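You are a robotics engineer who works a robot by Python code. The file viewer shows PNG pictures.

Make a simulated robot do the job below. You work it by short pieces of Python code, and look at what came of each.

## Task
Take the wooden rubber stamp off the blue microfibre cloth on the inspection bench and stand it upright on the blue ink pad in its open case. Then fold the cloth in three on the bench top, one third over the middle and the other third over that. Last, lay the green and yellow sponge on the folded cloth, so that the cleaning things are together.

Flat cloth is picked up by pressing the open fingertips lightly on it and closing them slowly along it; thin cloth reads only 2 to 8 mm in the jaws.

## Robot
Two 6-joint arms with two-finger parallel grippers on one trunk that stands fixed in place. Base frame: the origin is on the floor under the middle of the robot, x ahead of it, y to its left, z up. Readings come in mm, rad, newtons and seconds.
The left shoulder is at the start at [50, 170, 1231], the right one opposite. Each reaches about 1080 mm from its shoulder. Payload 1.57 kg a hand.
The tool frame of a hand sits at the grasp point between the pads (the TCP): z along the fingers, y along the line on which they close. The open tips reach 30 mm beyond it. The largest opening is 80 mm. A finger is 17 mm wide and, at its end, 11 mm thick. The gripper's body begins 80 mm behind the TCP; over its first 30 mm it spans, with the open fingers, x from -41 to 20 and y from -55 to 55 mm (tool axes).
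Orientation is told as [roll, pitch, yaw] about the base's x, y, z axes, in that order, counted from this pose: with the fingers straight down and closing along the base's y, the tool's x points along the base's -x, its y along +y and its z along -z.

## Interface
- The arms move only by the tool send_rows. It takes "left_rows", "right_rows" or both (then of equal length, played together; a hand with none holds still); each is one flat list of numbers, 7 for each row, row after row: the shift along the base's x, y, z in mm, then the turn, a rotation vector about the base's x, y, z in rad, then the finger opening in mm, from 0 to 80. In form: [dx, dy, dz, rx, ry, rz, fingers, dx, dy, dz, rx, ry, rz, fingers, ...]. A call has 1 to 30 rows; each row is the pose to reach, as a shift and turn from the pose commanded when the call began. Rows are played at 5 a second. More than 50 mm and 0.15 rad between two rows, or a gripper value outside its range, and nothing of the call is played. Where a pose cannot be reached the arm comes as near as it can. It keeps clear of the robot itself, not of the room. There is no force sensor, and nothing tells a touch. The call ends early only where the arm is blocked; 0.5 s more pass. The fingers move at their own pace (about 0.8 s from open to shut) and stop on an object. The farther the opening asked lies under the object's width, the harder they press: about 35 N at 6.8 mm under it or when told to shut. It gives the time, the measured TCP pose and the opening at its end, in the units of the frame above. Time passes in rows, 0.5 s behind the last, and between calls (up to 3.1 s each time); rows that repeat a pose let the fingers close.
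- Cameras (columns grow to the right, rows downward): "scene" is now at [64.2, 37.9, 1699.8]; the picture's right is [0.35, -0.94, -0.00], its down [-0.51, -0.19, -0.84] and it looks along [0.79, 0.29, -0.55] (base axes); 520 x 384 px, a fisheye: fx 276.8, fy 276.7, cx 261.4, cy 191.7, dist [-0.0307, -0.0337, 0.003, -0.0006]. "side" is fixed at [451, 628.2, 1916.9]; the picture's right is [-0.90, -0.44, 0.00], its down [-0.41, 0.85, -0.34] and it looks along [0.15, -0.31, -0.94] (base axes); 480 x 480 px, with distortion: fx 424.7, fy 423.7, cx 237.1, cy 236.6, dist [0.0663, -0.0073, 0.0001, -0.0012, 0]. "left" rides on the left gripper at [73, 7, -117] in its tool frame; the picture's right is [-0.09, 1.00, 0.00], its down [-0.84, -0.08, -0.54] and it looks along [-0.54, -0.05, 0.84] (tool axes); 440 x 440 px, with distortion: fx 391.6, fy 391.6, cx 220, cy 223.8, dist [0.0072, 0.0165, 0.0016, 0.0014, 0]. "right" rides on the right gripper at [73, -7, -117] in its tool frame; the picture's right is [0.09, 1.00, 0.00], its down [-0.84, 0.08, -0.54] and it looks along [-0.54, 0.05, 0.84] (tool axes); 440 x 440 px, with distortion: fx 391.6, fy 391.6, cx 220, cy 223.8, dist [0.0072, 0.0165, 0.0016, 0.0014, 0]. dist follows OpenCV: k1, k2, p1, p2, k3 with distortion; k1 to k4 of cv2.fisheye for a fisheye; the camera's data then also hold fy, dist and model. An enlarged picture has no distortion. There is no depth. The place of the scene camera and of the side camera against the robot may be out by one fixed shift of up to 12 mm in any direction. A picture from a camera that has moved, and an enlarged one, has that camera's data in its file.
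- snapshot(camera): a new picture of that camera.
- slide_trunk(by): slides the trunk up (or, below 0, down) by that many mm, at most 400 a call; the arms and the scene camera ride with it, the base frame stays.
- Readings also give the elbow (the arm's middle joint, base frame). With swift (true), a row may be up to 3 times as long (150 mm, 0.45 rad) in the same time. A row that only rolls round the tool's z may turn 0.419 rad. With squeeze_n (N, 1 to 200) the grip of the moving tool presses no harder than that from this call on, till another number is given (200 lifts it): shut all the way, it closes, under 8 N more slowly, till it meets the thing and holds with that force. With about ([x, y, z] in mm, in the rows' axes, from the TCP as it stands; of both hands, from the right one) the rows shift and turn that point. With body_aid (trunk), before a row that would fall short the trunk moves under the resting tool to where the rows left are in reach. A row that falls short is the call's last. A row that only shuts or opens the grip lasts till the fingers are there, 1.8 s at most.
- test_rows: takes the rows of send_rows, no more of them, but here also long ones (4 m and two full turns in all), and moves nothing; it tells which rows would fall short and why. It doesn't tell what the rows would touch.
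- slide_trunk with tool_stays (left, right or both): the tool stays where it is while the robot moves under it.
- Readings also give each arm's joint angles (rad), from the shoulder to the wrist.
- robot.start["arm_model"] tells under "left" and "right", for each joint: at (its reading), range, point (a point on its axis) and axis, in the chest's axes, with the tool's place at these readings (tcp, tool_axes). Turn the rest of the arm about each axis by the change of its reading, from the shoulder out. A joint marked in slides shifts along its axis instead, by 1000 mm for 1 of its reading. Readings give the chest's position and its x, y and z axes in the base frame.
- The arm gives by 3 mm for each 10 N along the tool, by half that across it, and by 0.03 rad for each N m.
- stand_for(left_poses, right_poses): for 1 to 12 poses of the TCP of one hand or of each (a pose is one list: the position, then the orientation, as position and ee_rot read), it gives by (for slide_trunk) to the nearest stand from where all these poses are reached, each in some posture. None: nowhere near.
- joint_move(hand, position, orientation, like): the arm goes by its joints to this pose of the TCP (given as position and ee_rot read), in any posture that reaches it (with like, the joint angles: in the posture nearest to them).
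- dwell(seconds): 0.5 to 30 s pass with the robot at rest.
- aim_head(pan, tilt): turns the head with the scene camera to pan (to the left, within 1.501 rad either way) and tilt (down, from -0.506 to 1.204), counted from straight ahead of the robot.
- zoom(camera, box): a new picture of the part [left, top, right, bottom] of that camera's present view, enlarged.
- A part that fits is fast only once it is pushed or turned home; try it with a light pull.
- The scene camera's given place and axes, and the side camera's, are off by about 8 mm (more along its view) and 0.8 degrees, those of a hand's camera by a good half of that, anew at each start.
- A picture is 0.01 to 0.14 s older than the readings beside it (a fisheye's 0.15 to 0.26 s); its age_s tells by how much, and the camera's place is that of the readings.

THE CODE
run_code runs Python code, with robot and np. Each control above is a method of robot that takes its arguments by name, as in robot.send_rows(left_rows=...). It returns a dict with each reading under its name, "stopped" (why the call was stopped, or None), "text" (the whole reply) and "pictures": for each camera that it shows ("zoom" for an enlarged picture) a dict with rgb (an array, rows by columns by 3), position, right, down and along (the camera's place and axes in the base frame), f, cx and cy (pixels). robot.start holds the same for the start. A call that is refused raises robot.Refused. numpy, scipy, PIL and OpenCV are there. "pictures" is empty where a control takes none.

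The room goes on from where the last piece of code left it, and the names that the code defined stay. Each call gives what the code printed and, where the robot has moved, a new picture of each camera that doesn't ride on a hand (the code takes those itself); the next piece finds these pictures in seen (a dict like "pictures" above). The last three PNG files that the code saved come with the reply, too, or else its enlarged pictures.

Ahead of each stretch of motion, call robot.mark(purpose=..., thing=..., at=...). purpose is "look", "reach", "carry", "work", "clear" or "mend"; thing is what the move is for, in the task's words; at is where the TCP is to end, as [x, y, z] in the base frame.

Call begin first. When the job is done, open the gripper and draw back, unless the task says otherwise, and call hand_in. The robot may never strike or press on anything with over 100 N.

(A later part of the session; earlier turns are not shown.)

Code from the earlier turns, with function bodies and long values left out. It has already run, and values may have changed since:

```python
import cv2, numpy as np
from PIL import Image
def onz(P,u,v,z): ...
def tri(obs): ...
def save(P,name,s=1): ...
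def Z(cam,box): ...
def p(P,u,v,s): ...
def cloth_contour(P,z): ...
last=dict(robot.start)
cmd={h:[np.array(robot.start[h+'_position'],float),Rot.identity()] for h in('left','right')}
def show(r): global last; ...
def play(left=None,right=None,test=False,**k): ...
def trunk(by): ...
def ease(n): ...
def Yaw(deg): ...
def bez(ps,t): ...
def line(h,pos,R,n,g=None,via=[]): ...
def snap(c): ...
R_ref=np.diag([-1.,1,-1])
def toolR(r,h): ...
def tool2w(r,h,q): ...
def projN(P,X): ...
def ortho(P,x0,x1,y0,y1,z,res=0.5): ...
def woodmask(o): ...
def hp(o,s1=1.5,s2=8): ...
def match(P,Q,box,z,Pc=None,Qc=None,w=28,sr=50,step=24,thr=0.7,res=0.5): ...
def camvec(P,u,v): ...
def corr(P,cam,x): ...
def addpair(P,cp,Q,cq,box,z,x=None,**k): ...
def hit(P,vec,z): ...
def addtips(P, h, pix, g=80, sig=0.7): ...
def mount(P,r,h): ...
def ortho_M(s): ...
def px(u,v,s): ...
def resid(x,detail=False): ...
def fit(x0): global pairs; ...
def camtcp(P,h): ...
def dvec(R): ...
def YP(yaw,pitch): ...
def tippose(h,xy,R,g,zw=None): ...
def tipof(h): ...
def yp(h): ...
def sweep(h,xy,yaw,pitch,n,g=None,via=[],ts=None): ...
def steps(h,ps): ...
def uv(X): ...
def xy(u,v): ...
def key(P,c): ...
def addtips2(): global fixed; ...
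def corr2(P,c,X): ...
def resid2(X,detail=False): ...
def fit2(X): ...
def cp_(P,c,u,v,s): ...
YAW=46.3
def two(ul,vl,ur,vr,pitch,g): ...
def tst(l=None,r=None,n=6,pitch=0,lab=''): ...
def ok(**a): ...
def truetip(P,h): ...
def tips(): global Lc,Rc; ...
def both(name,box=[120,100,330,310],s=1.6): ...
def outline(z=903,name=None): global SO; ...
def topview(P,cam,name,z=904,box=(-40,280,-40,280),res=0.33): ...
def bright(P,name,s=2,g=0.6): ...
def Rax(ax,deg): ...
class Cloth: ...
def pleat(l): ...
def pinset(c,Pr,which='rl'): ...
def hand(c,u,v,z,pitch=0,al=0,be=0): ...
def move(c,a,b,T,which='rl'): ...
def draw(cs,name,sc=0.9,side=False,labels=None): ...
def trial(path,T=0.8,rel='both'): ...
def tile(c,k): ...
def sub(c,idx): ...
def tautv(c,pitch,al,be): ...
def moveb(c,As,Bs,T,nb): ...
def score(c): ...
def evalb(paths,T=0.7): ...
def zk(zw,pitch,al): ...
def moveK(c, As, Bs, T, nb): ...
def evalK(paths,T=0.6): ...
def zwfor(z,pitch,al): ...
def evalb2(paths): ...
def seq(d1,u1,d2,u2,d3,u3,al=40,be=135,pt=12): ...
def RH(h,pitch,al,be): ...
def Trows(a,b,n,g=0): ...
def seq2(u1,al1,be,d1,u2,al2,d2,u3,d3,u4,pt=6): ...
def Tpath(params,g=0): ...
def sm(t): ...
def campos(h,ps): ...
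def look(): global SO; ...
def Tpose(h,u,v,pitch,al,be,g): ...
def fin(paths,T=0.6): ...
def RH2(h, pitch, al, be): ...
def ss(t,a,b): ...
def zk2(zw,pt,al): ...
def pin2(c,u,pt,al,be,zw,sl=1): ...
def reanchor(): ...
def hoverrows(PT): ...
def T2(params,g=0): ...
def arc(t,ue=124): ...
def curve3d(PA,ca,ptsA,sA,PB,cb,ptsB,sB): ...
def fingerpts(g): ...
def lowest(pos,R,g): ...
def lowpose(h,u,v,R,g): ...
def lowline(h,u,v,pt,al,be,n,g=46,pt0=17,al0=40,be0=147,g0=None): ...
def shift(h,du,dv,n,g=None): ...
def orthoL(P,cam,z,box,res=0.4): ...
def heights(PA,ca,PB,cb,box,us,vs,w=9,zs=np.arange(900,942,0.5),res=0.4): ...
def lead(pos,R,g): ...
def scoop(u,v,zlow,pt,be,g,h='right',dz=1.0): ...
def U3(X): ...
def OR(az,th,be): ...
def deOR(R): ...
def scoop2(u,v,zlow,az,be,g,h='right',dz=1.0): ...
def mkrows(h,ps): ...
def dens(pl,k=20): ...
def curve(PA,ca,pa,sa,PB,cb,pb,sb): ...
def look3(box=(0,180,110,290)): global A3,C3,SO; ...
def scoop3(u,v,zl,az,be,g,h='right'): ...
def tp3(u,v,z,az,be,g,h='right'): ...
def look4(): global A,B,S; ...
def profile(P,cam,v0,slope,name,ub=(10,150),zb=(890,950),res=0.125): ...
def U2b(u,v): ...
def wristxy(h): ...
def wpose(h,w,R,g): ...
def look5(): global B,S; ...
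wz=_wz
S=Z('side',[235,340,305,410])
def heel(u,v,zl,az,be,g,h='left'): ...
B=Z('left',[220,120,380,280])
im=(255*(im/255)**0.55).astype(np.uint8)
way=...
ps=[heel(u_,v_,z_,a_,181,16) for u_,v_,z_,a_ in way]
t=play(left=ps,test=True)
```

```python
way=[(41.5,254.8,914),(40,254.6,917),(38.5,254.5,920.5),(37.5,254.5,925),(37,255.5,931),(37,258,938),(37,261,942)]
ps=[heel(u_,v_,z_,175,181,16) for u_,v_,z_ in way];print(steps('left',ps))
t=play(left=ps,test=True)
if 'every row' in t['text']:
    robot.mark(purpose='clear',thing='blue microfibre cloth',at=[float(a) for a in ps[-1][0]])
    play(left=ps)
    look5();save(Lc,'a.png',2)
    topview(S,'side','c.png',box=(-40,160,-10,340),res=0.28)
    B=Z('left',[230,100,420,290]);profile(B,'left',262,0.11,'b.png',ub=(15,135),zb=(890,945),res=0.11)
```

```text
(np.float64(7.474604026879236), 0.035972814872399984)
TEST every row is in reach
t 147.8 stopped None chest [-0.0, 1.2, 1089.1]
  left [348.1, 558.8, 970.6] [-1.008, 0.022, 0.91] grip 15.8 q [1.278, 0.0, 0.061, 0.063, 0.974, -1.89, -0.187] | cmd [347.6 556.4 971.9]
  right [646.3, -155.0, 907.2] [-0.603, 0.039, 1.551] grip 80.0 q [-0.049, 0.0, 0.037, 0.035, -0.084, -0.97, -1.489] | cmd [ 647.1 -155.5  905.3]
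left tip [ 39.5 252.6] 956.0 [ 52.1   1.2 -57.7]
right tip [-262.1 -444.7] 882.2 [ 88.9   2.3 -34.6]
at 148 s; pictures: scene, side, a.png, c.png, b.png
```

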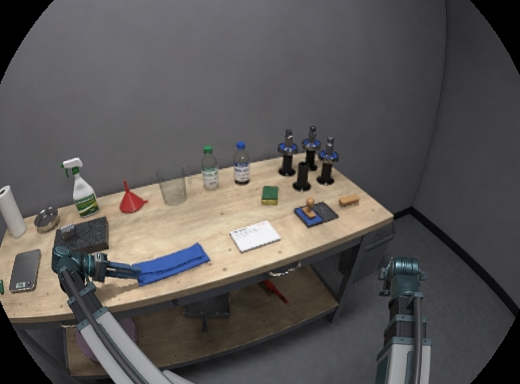

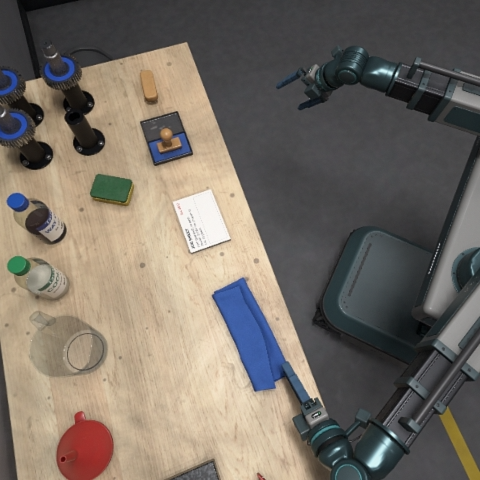

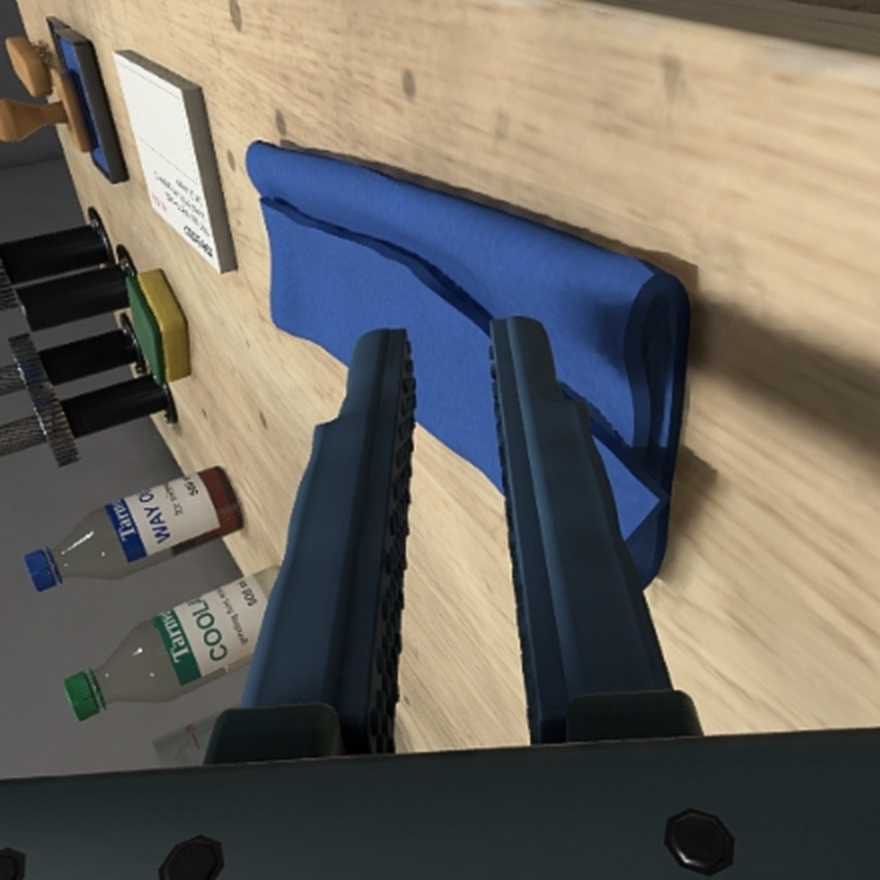

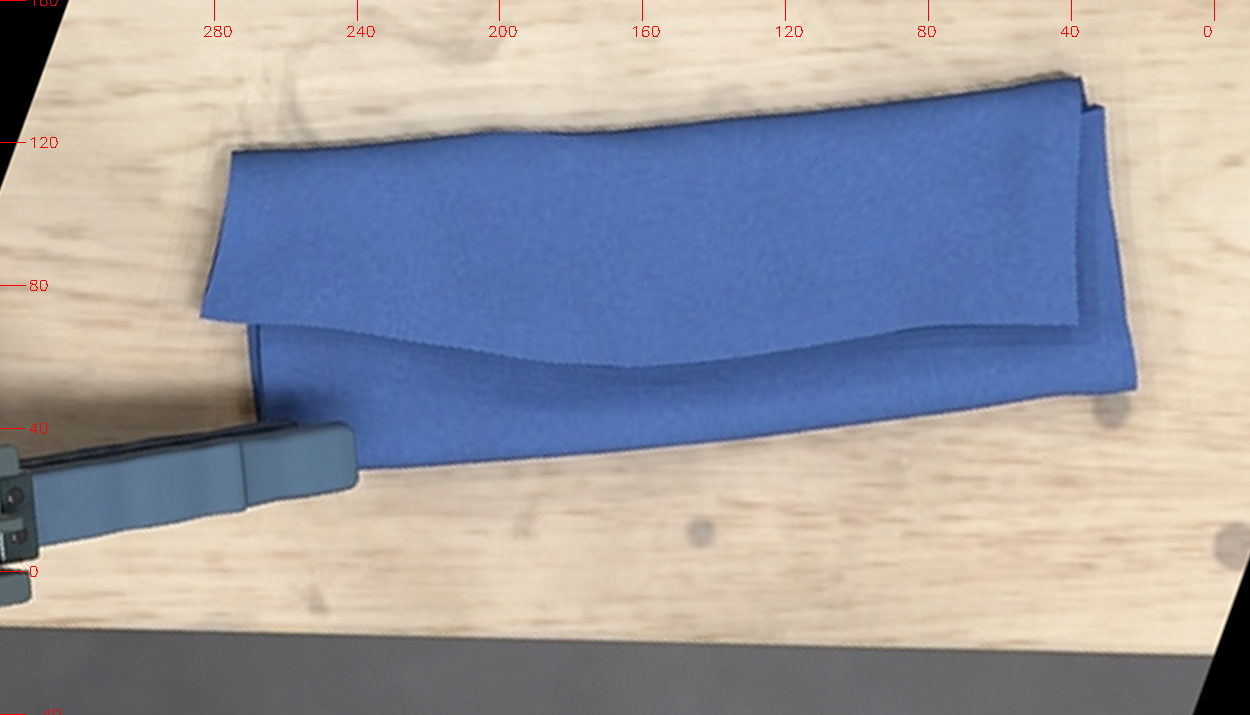

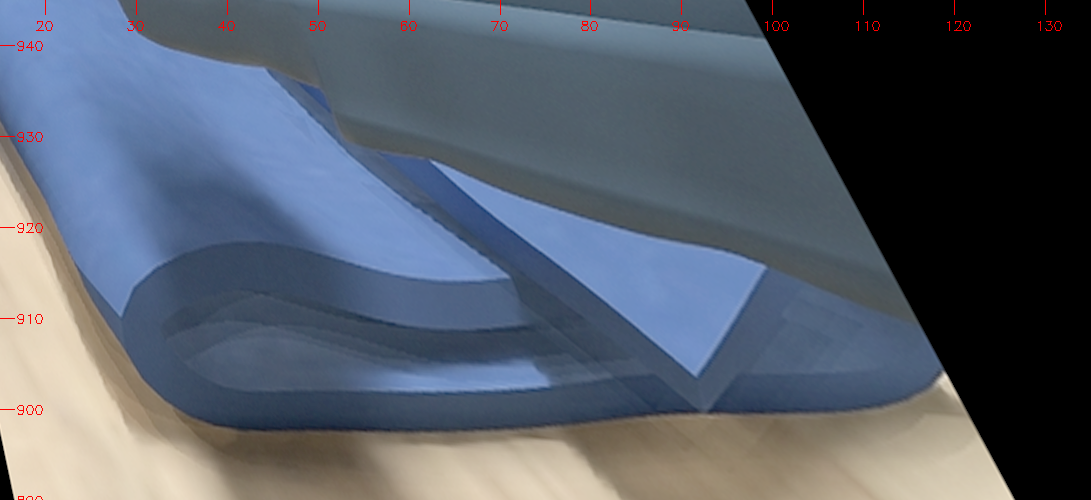

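```python
Ss=Z('side',[82,160,142,220]);save(Ss,'a.png',2)
Cs=Z('scene',[250,176,290,216]);save(Cs,'b.png',2)
Ls=Z('left',[40,115,130,205]);save(Ls,'c.png',2)
print(Ss['rgb'].shape,Cs['rgb'].shape,Ls['rgb'].shape)
```

```text
(480, 480, 3) (520, 520, 3) (440, 440, 3)
at 148 s; pictures: a.png, b.png, c.png
```

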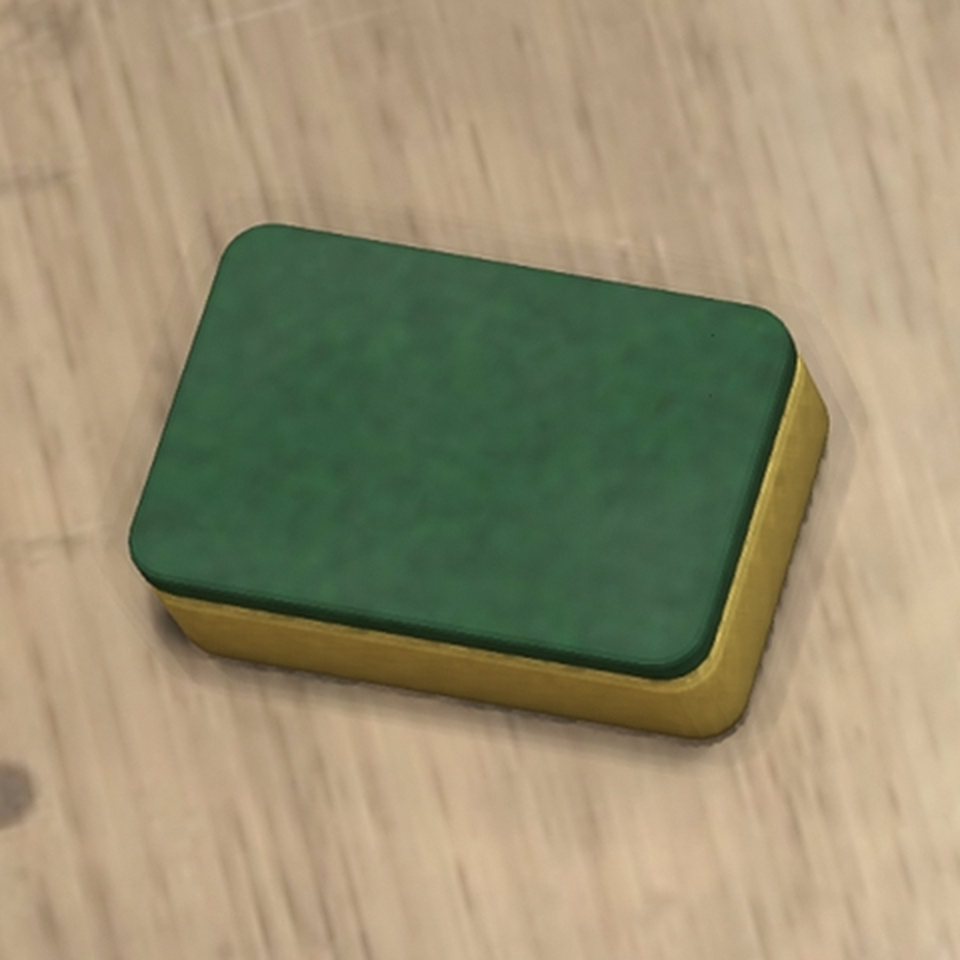

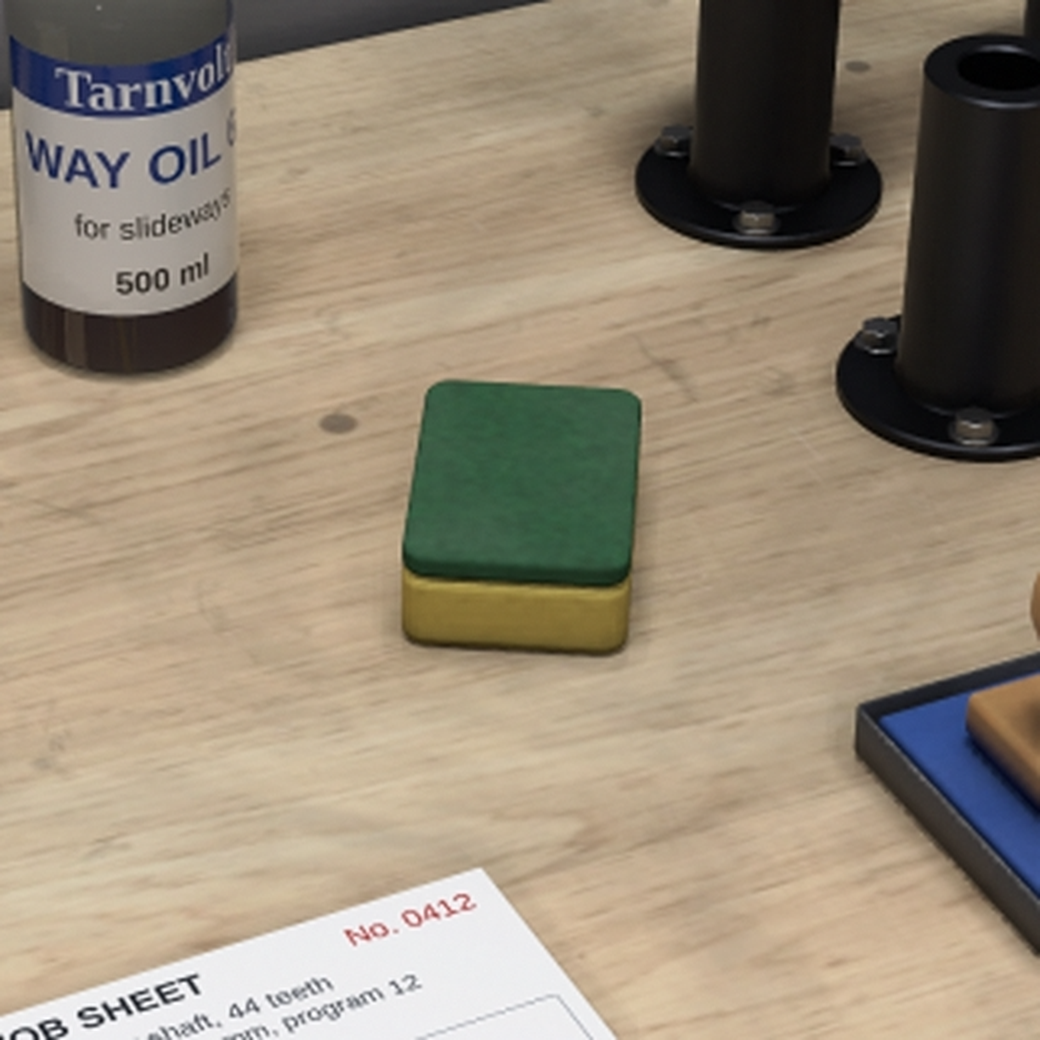

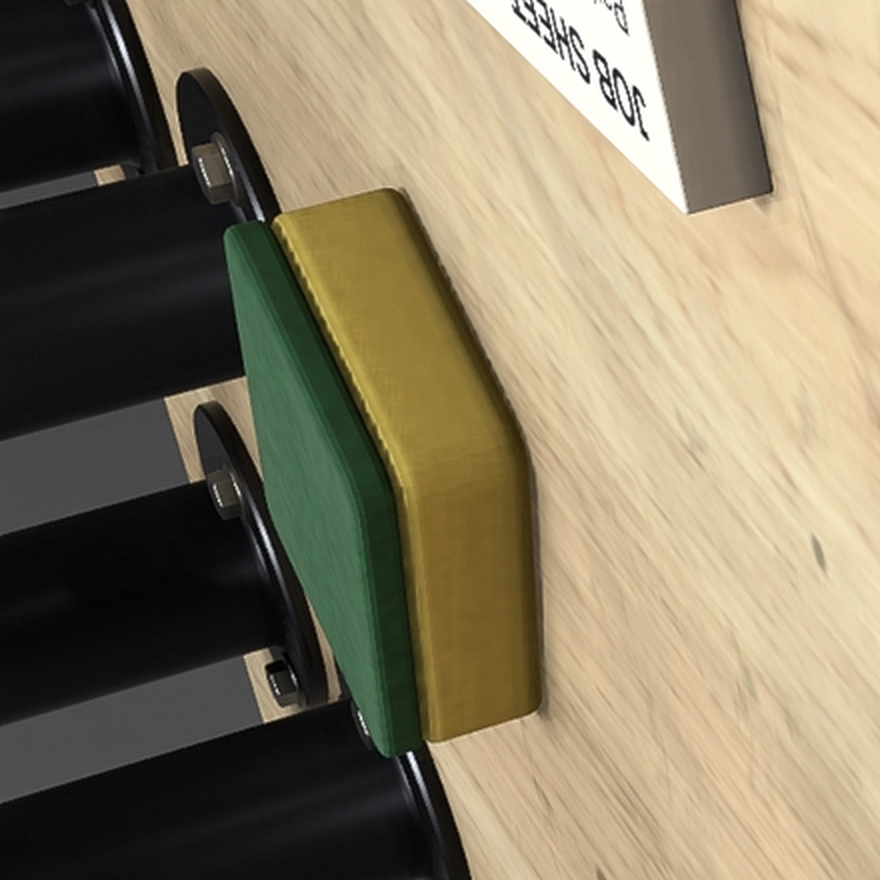

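```python
cs={'FR':((234,217),(643,391)),'NR':((811,313),(631,574)),'NL':((697,672),(401,563)),'FL':((118,566),(428,379))}
PT={}
for k,(a,b) in cs.items():
    X,e=tri([cp_(Ss,'side',*a,2),cp_(Cs,'scene',*b,2)]);PT[k]=X;print(k,X,np.round(e,1),onz(*cp_(Ss,'side',*a,2),930),onz(*cp_(Cs,'scene',*b,2),930))
SC=np.mean(list(PT.values()),0);ax=(PT['FR']+PT['FL']-PT['NR']-PT['NL'])/2;wd=(PT['FL']+PT['NL']-PT['FR']-PT['NR'])/2
print(SC,np.linalg.norm(ax),np.degrees(np.arctan2(ax[1],ax[0])),np.linalg.norm(wd),np.degrees(np.arctan2(wd[1],wd[0])))
X,e=tri([cp_(Ss,'side',5,793,2),cp_(Cs,'scene',338,424,2)]);print('knot on bench',X,e)
print(deOR(cmd['left'][1]),last['left_joint angles'],wz('left'))
```

```text
FR [999.2 318.1 930.5] [0.4 0.4] [999.2 318.2 930. ] [1000.4  318.2  930. ]
NR [906.6 291.7 931. ] [0.3 0.3] [906.8 291.6 930. ] [908.2 292.  930. ]
NL [890.2 353.9 929.8] [0.1 0.1] [890.1 353.9 930. ] [889.9 353.9 930. ]
FL [980.7 379.7 931.8] [0.1 0.1] [981.9 379.1 930. ] [983.3 380.7 930. ]
[944.2 335.8 930.8] 95.27204235976191 15.88349569354705 64.3060680571336 105.73965708352021
knot on bench [992.1 413.6 900.7] [0.08681132984132395, 0.08681132984126612]
[ 175.    57.8 -179. ] [1.278, 0.0, 0.061, 0.063, 0.974, -1.89, -0.187] 1089.2172398880289
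at 148 s; pictures: none, as the robot has not moved
```

```python
AZS=YAW+90-15.8;hd=np.array([np.cos(np.radians(15.8)),np.sin(np.radians(15.8))]);sd=np.array([-hd[1],hd[0]])
cmd['left'][0][:2]+=0.5*(xy(39.5,252.6)-(cmd['left'][0]+30*dvec(cmd['left'][1]))[:2])+0.5*(np.array(last['left_position'][:2])-cmd['left'][0][:2])
a0=deOR(cmd['left'][1]);a0[2]%=360;t0=(cmd['left'][0]+30*dvec(cmd['left'][1]))[:2];te=SC[:2]-72*hd
n=18;ps=[]
for t_ in np.interp(np.arange(1,n+1),[0,1,2,3,n-3,n-2,n-1,n],[0,0.015,0.05,0.105,0.895,0.95,0.985,1]):
    th=np.interp(t_,[0,0.12,0.4,1],[a0[1],60.5,60,51.5])
    g_=16+64*np.clip((t_-0.2)/0.65,0,1);g_=16 if g_<19.5 else g_
    ps.append(tippose('left',t0+(te-t0)*t_,OR(a0[0]+(AZS-a0[0])*t_,th,a0[2]+(90-a0[2])*t_),g_))
print(steps('left',ps),[round(q[2]) for q in ps])
for q in ps[::2]+ps[-1:]:
    M=q[1].as_matrix()@R_ref;print(U3(lowest(*q)[0]),'cam z',(q[0]+M@np.array([73,7,-117]))[2].round(),end=' | ')
t=play(left=ps,test=True)
if 'every row' in t['text']:
    robot.mark(purpose='reach',thing='green and yellow sponge',at=[float(a) for a in ps[-1][0]])
    play(left=ps)
    tips();save(Lc,'a.png',2)
    S=Z('side',[190,260,350,420]);topview(S,'side','c.png',box=(-40,160,-10,340),res=0.28)
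    S2=Z('side',[70,140,210,280]);save(S2,'b.png',2)
```

```text
(np.float64(37.744787575424766), 0.09154905681168261) [16, 16, 16, 16, 20, 26, 33, 39, 46, 52, 59, 65, 71, 78, 80, 80, 80, 80]
[ 33.7 254.9 943.3] cam z 1028.0 | [ 52.2 207.5 949.8] cam z 1023.0 | [ 79.7 140.2 948.2] cam z 1010.0 | [108.9  76.4 942.9] cam z 999.0 | [138.7  14.2 935.5] cam z 988.0 | [168.6 -46.8 929.7] cam z 979.0 | [ 197.6 -111.5  926.7] cam z 972.0 | [ 225.5 -174.4  926.3] cam z 969.0 | [ 242.8 -220.5  927.2] cam z 968.0 | [ 202.1 -302.4  927.3] cam z 968.0 | TEST every row is in reach
t 151.7 stopped None chest [0.5, 0.0, 1088.8]
  left [852.8, 308.7, 949.7] [-0.008, -0.896, 0.29] grip 78.0 q [0.141, 0.0, 0.12, 0.122, -0.169, -0.684, 0.225] | cmd [852.3 309.8 952.3]
  right [646.2, -156.2, 907.5] [-0.603, 0.039, 1.551] grip 80.0 q [-0.049, 0.0, 0.037, 0.035, -0.084, -0.97, -1.489] | cmd [ 647.1 -155.5  905.3]
left tip [ 225.3 -270.8] 932.2 [ 16.6 -51.4  -0.5]
right tip [-261.2 -444.5] 881.6 [ 88.9   2.2 -34.6]
at 152 s; pictures: scene, side, a.png, c.png, b.png
```

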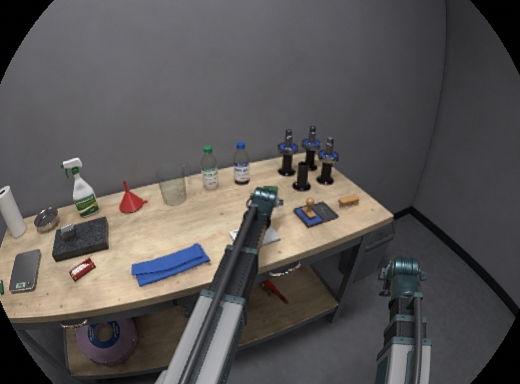

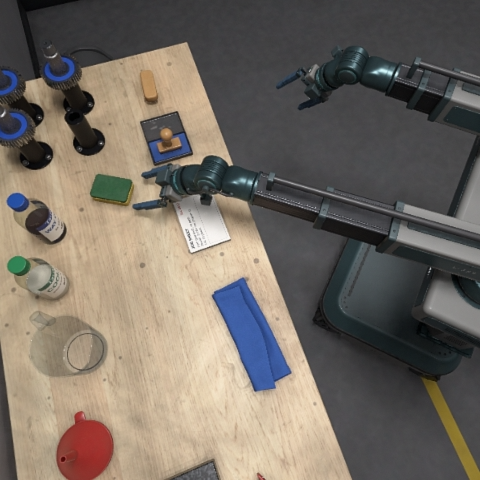

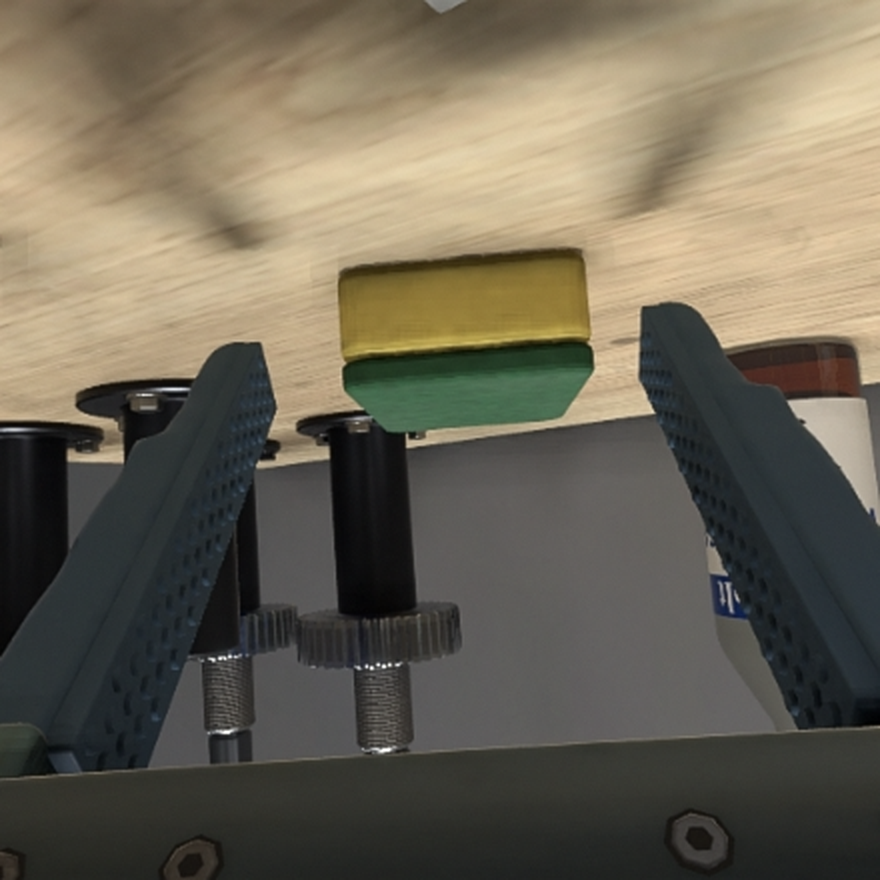

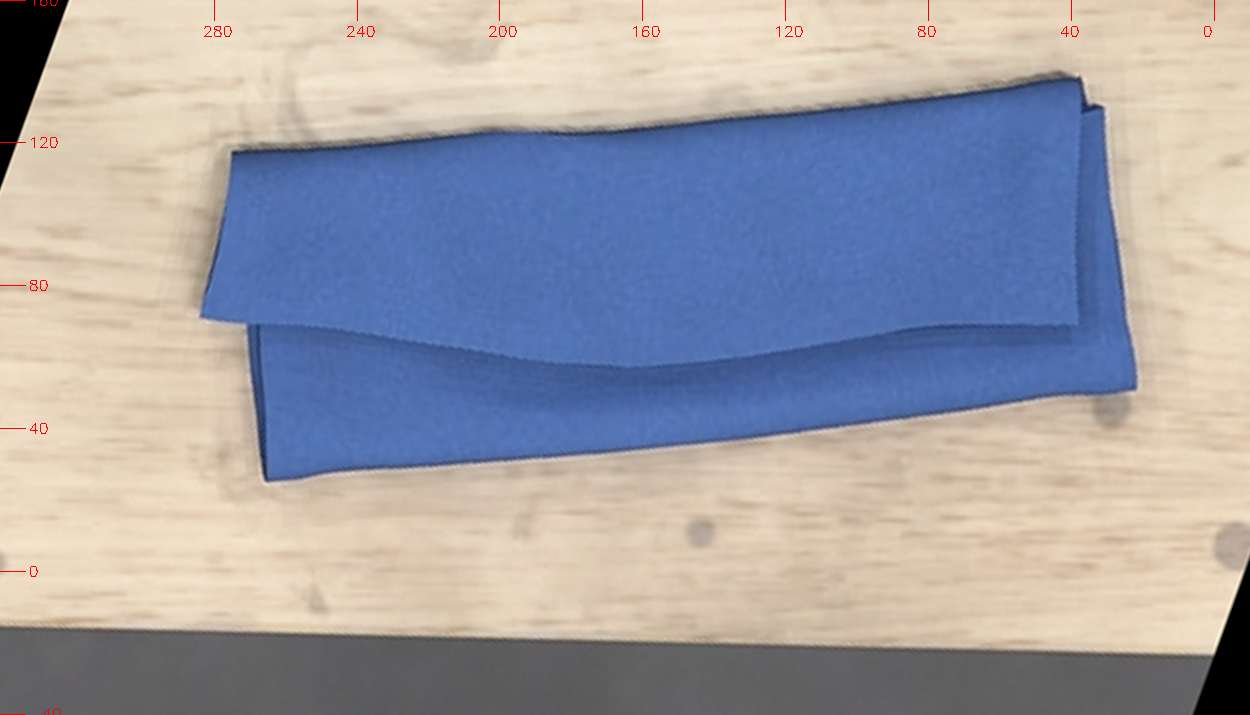

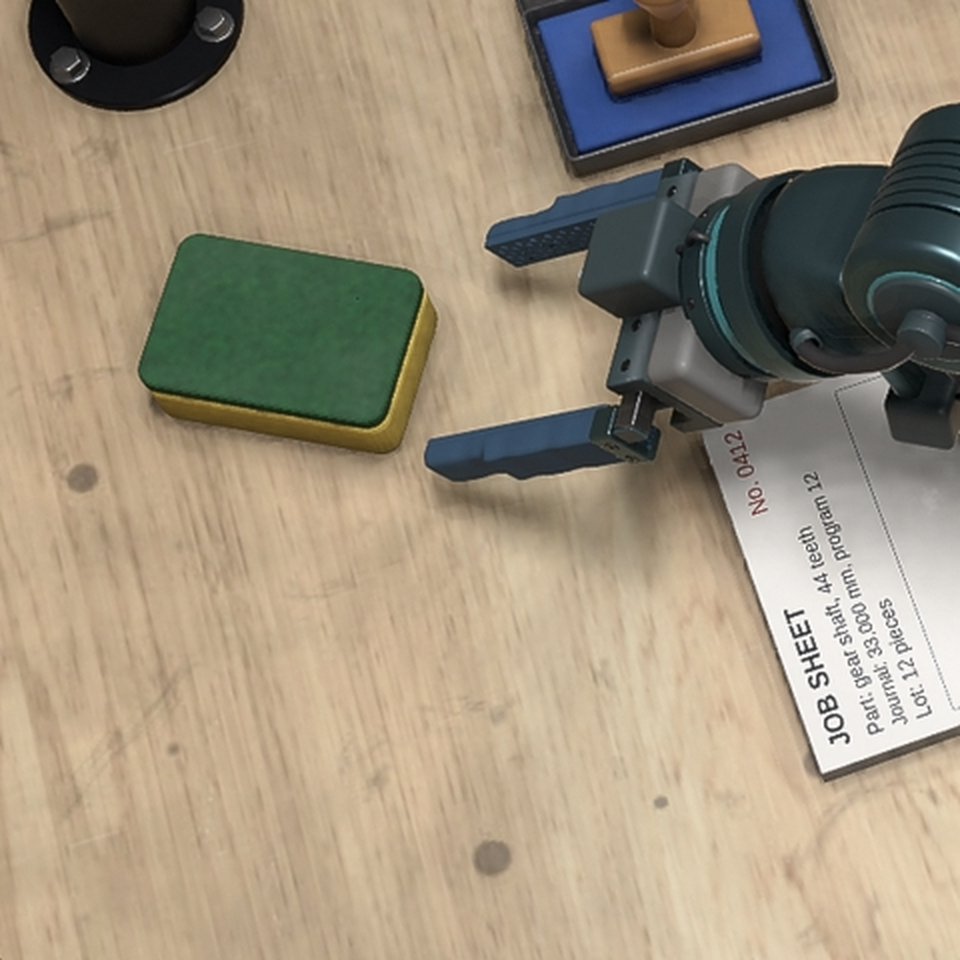

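```python
tc,Rw=camtcp(Lc,'left');tipc=tc+30*Rw[:,2]
a=onz(*cp_(Lc,'left',338,268,2),900.5);b=onz(*cp_(Lc,'left',584,247,2),900.5)
c=onz(*cp_(Lc,'left',388,432,2),930.5);d=onz(*cp_(Lc,'left',562,419,2),930.5)
for X in (a,b,c,d): print(X,'along',round((X[:2]-tipc[:2])@hd,1),'side',round((X[:2]-tipc[:2])@sd,1))
print('by standing cams: along',(SC[:2]-tipc[:2])@hd,'side',(SC[:2]-tipc[:2])@sd, tipc)
```

```text
[907.2 295.5 900.5] along 26.3 side -27.7
[891.3 355.1 900.5] along 27.3 side 34.0
[1001.1  320.3  930.5] along 123.5 side -29.4
[985.4 382.9 930.5] along 125.4 side 35.1
by standing cams: along 72.94652553681173 side 1.0370452586894139 [874.3 315.  932.2]
at 152 s; pictures: none, as the robot has not moved
```

```python
t0=(cmd['left'][0]+30*dvec(cmd['left'][1]))[:2];a0=deOR(cmd['left'][1])
thg=np.degrees(np.arccos((wz('left')-915)/250));print(thg,a0)
ps=[]
for t_ in (0.06,0.2,0.42,0.65,0.85,0.96,1.0):
    ps.append(tippose('left',t0+83*t_*hd+2.3*min(1,t_*4)*sd,OR(AZS+0.5*t_,a0[1]+(thg-a0[1])*t_,90),80))
print(steps('left',ps),lowest(*ps[-1])[0])
t=play(left=ps,test=True)
if 'every row' in t['text']:
    robot.mark(purpose='reach',thing='green and yellow sponge',at=[float(a) for a in ps[-1][0]])
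    r=play(left=ps)
    tips();save(Lc,'a.png',2)
    S2=Z('side',[70,140,170,240]);save(S2,'b.png',2)
```

```text
45.82366313876672 [120.5  51.5  90. ]
(np.float64(19.90048323689982), 0.022874500887167182) [959.3 301.  909.3]
TEST every row is in reach
t 153.9 stopped None chest [0.6, 0.2, 1088.8]
  left [932.2, 334.3, 933.0] [-0.007, -0.801, 0.271] grip 78.0 q [0.168, 0.0, 0.169, 0.169, -0.098, -0.775, 0.141] | cmd [933.4 335.4 935.9]
  right [646.2, -156.1, 907.5] [-0.603, 0.039, 1.551] grip 80.0 q [-0.049, 0.0, 0.037, 0.035, -0.084, -0.97, -1.489] | cmd [ 647.1 -155.5  905.3]
left tip [ 296.8 -310.7] 914.4 [ 15.5 -45.9  -0.3]
right tip [-261.2 -444.5] 881.6 [ 88.9   2.2 -34.6]
at 154 s; pictures: scene, side, a.png, b.png
```

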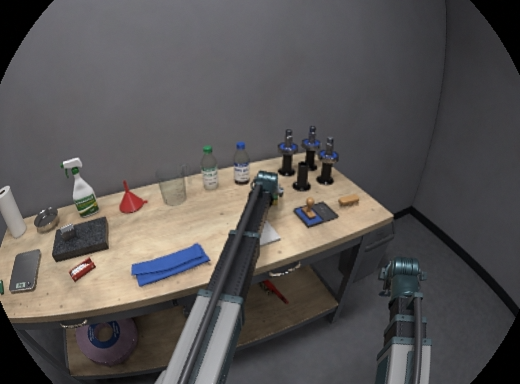

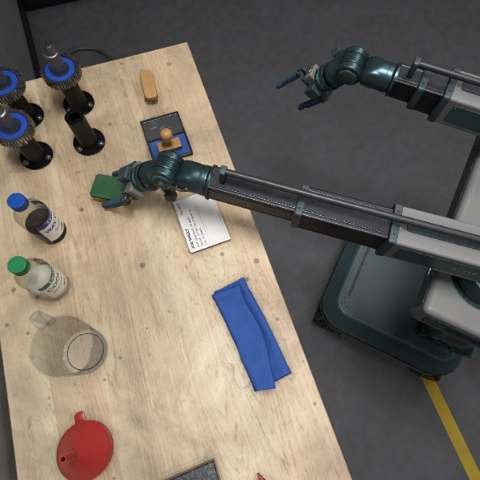

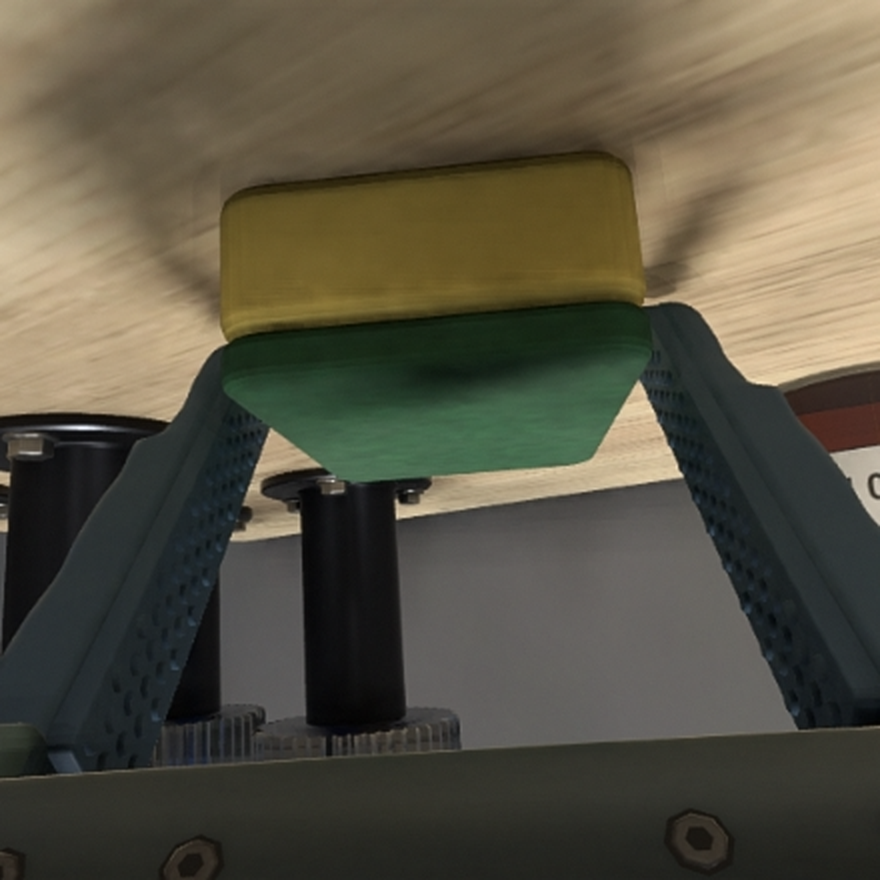

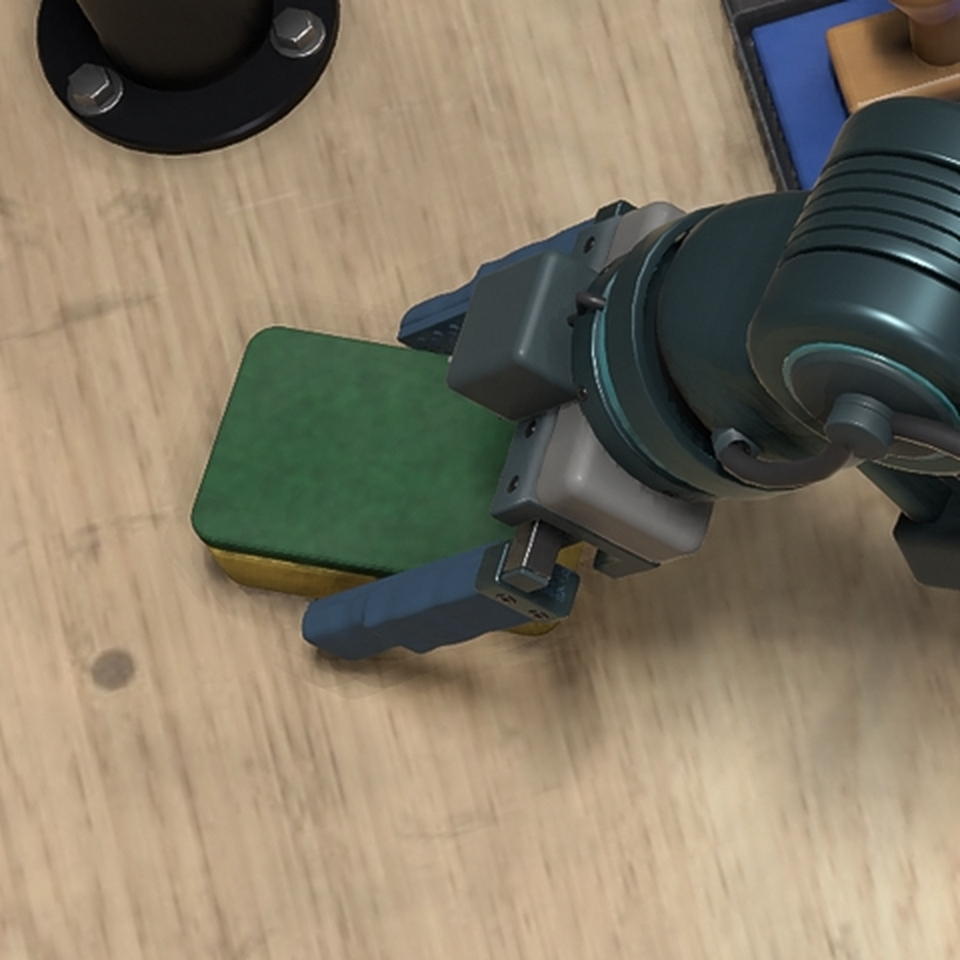

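```python
p0,R0=cmd['left']
r=play(left=[(p0,R0,68),(p0,R0,60),(p0,R0,56),(p0,R0,56)],squeeze_n=25)
print(r['left_grip_width'])
tips();tcg,Rwg=camtcp(Lc,'left');save(Lc,'b.png',2)
if 56.5<r['left_grip_width']<66:
    robot.mark(purpose='carry',thing='green and yellow sponge',at=[float(a) for a in p0+[0,0,17]])
    trunk(17)
    tips();save(Lc,'a.png',2)
```

```text
t 157.1 stopped None chest [0.4, 0.1, 1088.8]
  left [932.3, 334.6, 932.8] [-0.006, -0.796, 0.269] grip 57.1 q [0.168, 0.0, 0.169, 0.171, -0.098, -0.777, 0.141] | cmd [933.4 335.4 935.9]
  right [646.1, -156.2, 907.6] [-0.603, 0.039, 1.551] grip 80.0 q [-0.049, 0.0, 0.037, 0.035, -0.084, -0.97, -1.489] | cmd [ 647.1 -155.5  905.3]
57.1
left tip [ 296.7 -308.8] 914.0 [ 15.5 -45.7  -0.3]
right tip [-261.2 -444.4] 881.6 [ 88.9   2.2 -34.6]
t 157.9 stopped None chest [1.6, 1.0, 1106.1]
  left [933.0, 334.1, 950.9] [-0.006, -0.796, 0.269] grip 57.2 q [0.168, 0.0, 0.169, 0.171, -0.098, -0.777, 0.141] | cmd [933.4 335.4 952.9]
  right [647.9, -156.7, 923.3] [-0.603, 0.039, 1.551] grip 80.0 q [-0.049, 0.0, 0.037, 0.035, -0.084, -0.97, -1.489] | cmd [ 647.1 -155.5  922.3]
left tip [ 296.9 -310.4] 929.8 [ 15.5 -45.6  -0.4]
right tip [-261.6 -446.6] 898.9 [ 88.9   2.3 -34.6]
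at 158 s; pictures: scene, side, b.png, a.png
```

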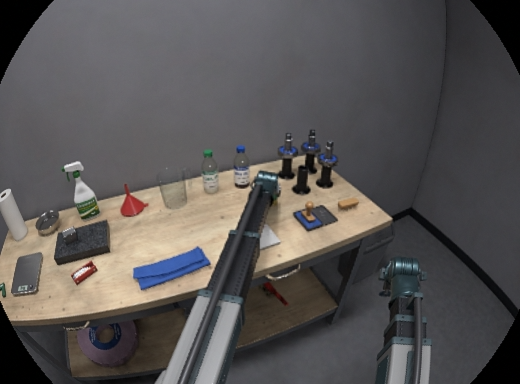

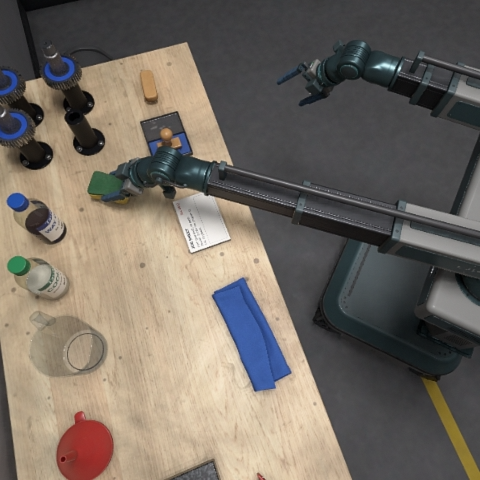

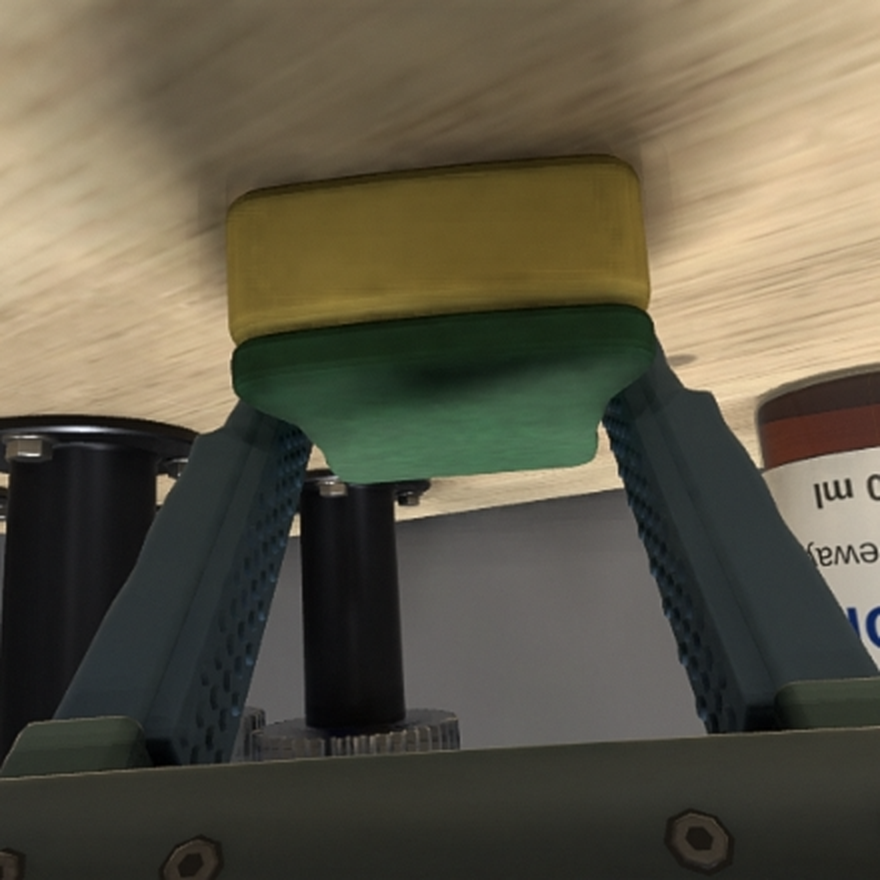

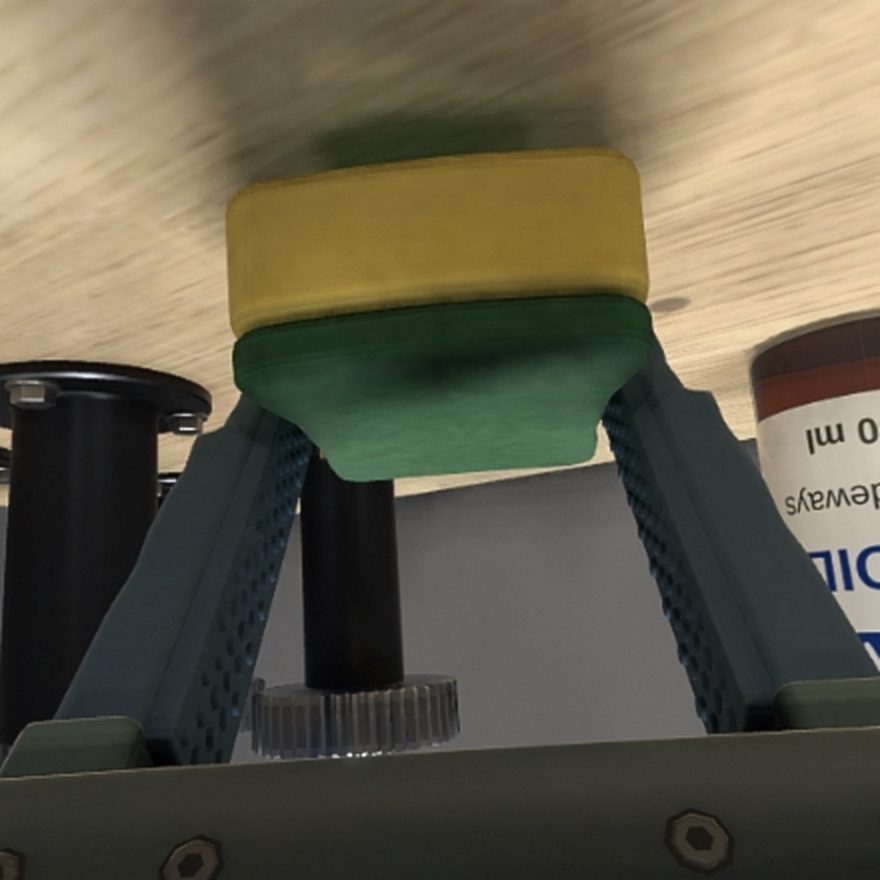

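```python
Mg=cmd['left'][1].as_matrix()@R_ref;pg=cmd['left'][0].copy()
# sponge points in the tool frame (bottom face 17 mm over the bench now, about 1 mm of sag)
cen=np.r_[(pg+30*Mg[:,2])[:2]-9.5*hd,916.5]
SPT=np.array([Mg.T@(cen+np.r_[a*47.5*hd+b*32*sd,0]-pg) for a,b in((0,0),(-1,-1),(-1,1),(1,-1),(1,1))])
def spose(c,az,dth,g=56):
    q=tippose('left',c,OR(az,thg+dth,90),g);M=q[1].as_matrix()@R_ref
    q[0][:2]+=c-(q[0]+M@SPT[0])[:2];return q
def spts(q): return q[0]+SPT@(q[1].as_matrix()@R_ref).T
c0=cen[:2];c1=xy(98,222.5);az0_=deOR(cmd['left'][1])[0]
n=20;ps=[]
for i,t_ in enumerate(np.interp(np.arange(1,n+1),[0,1,2,3,4,n-4,n-3,n-2,n-1,n],[0,0.006,0.025,0.06,0.11,0.89,0.94,0.975,0.994,1])):
    ps.append(spose(c0+(c1-c0)*t_,az0_+(176.5-az0_)*t_,np.interp(i+1,[0,1,2,3,4,5,n-3,n],[0,1.5,4.5,7.5,9.8,11,11,9.8])))
print(steps('left',ps),[round(spts(q)[:,2].min()) for q in ps])
t=play(left=ps,test=True)
if 'every row' in t['text']:
    robot.mark(purpose='carry',thing='green and yellow sponge',at=[float(a) for a in spose(xy(78,221),176.5,0)[0]])
    play(left=ps)
    tips();save(Lc,'a.png',2)
    save(Z('scene',[105,225,215,310]),'b.png',2)
    S=Z('side',[190,260,350,420]);topview(S,'side','c.png',box=(-40,160,-10,340),res=0.28)
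```

```text
(np.float64(37.95325604823498), 0.06635369166829151) [920, 927, 934, 940, 943, 943, 943, 943, 943, 943, 943, 943, 943, 943, 943, 943, 943, 942, 941, 940]
TEST every row is in reach
t 163.0 stopped None chest [0.2, 0.7, 1105.8]
  left [414.4, 575.6, 980.5] [-0.011, -0.971, -0.685] grip 57.2 q [1.164, 0.0, 0.084, 0.084, 0.951, -1.812, -1.731] | cmd [415.9 575.5 982. ]
  right [645.8, -156.2, 924.2] [-0.603, 0.039, 1.551] grip 80.0 q [-0.049, 0.0, 0.037, 0.035, -0.084, -0.97, -1.491] | cmd [ 647.1 -155.5  922.3]
left tip [ 98.2 217.7] 963.2 [-39.2 -55.6  -0.7]
right tip [-261.1 -446. ] 899.6 [ 89.    2.2 -34.7]
at 163 s; pictures: scene, side, a.png, b.png, c.png
```

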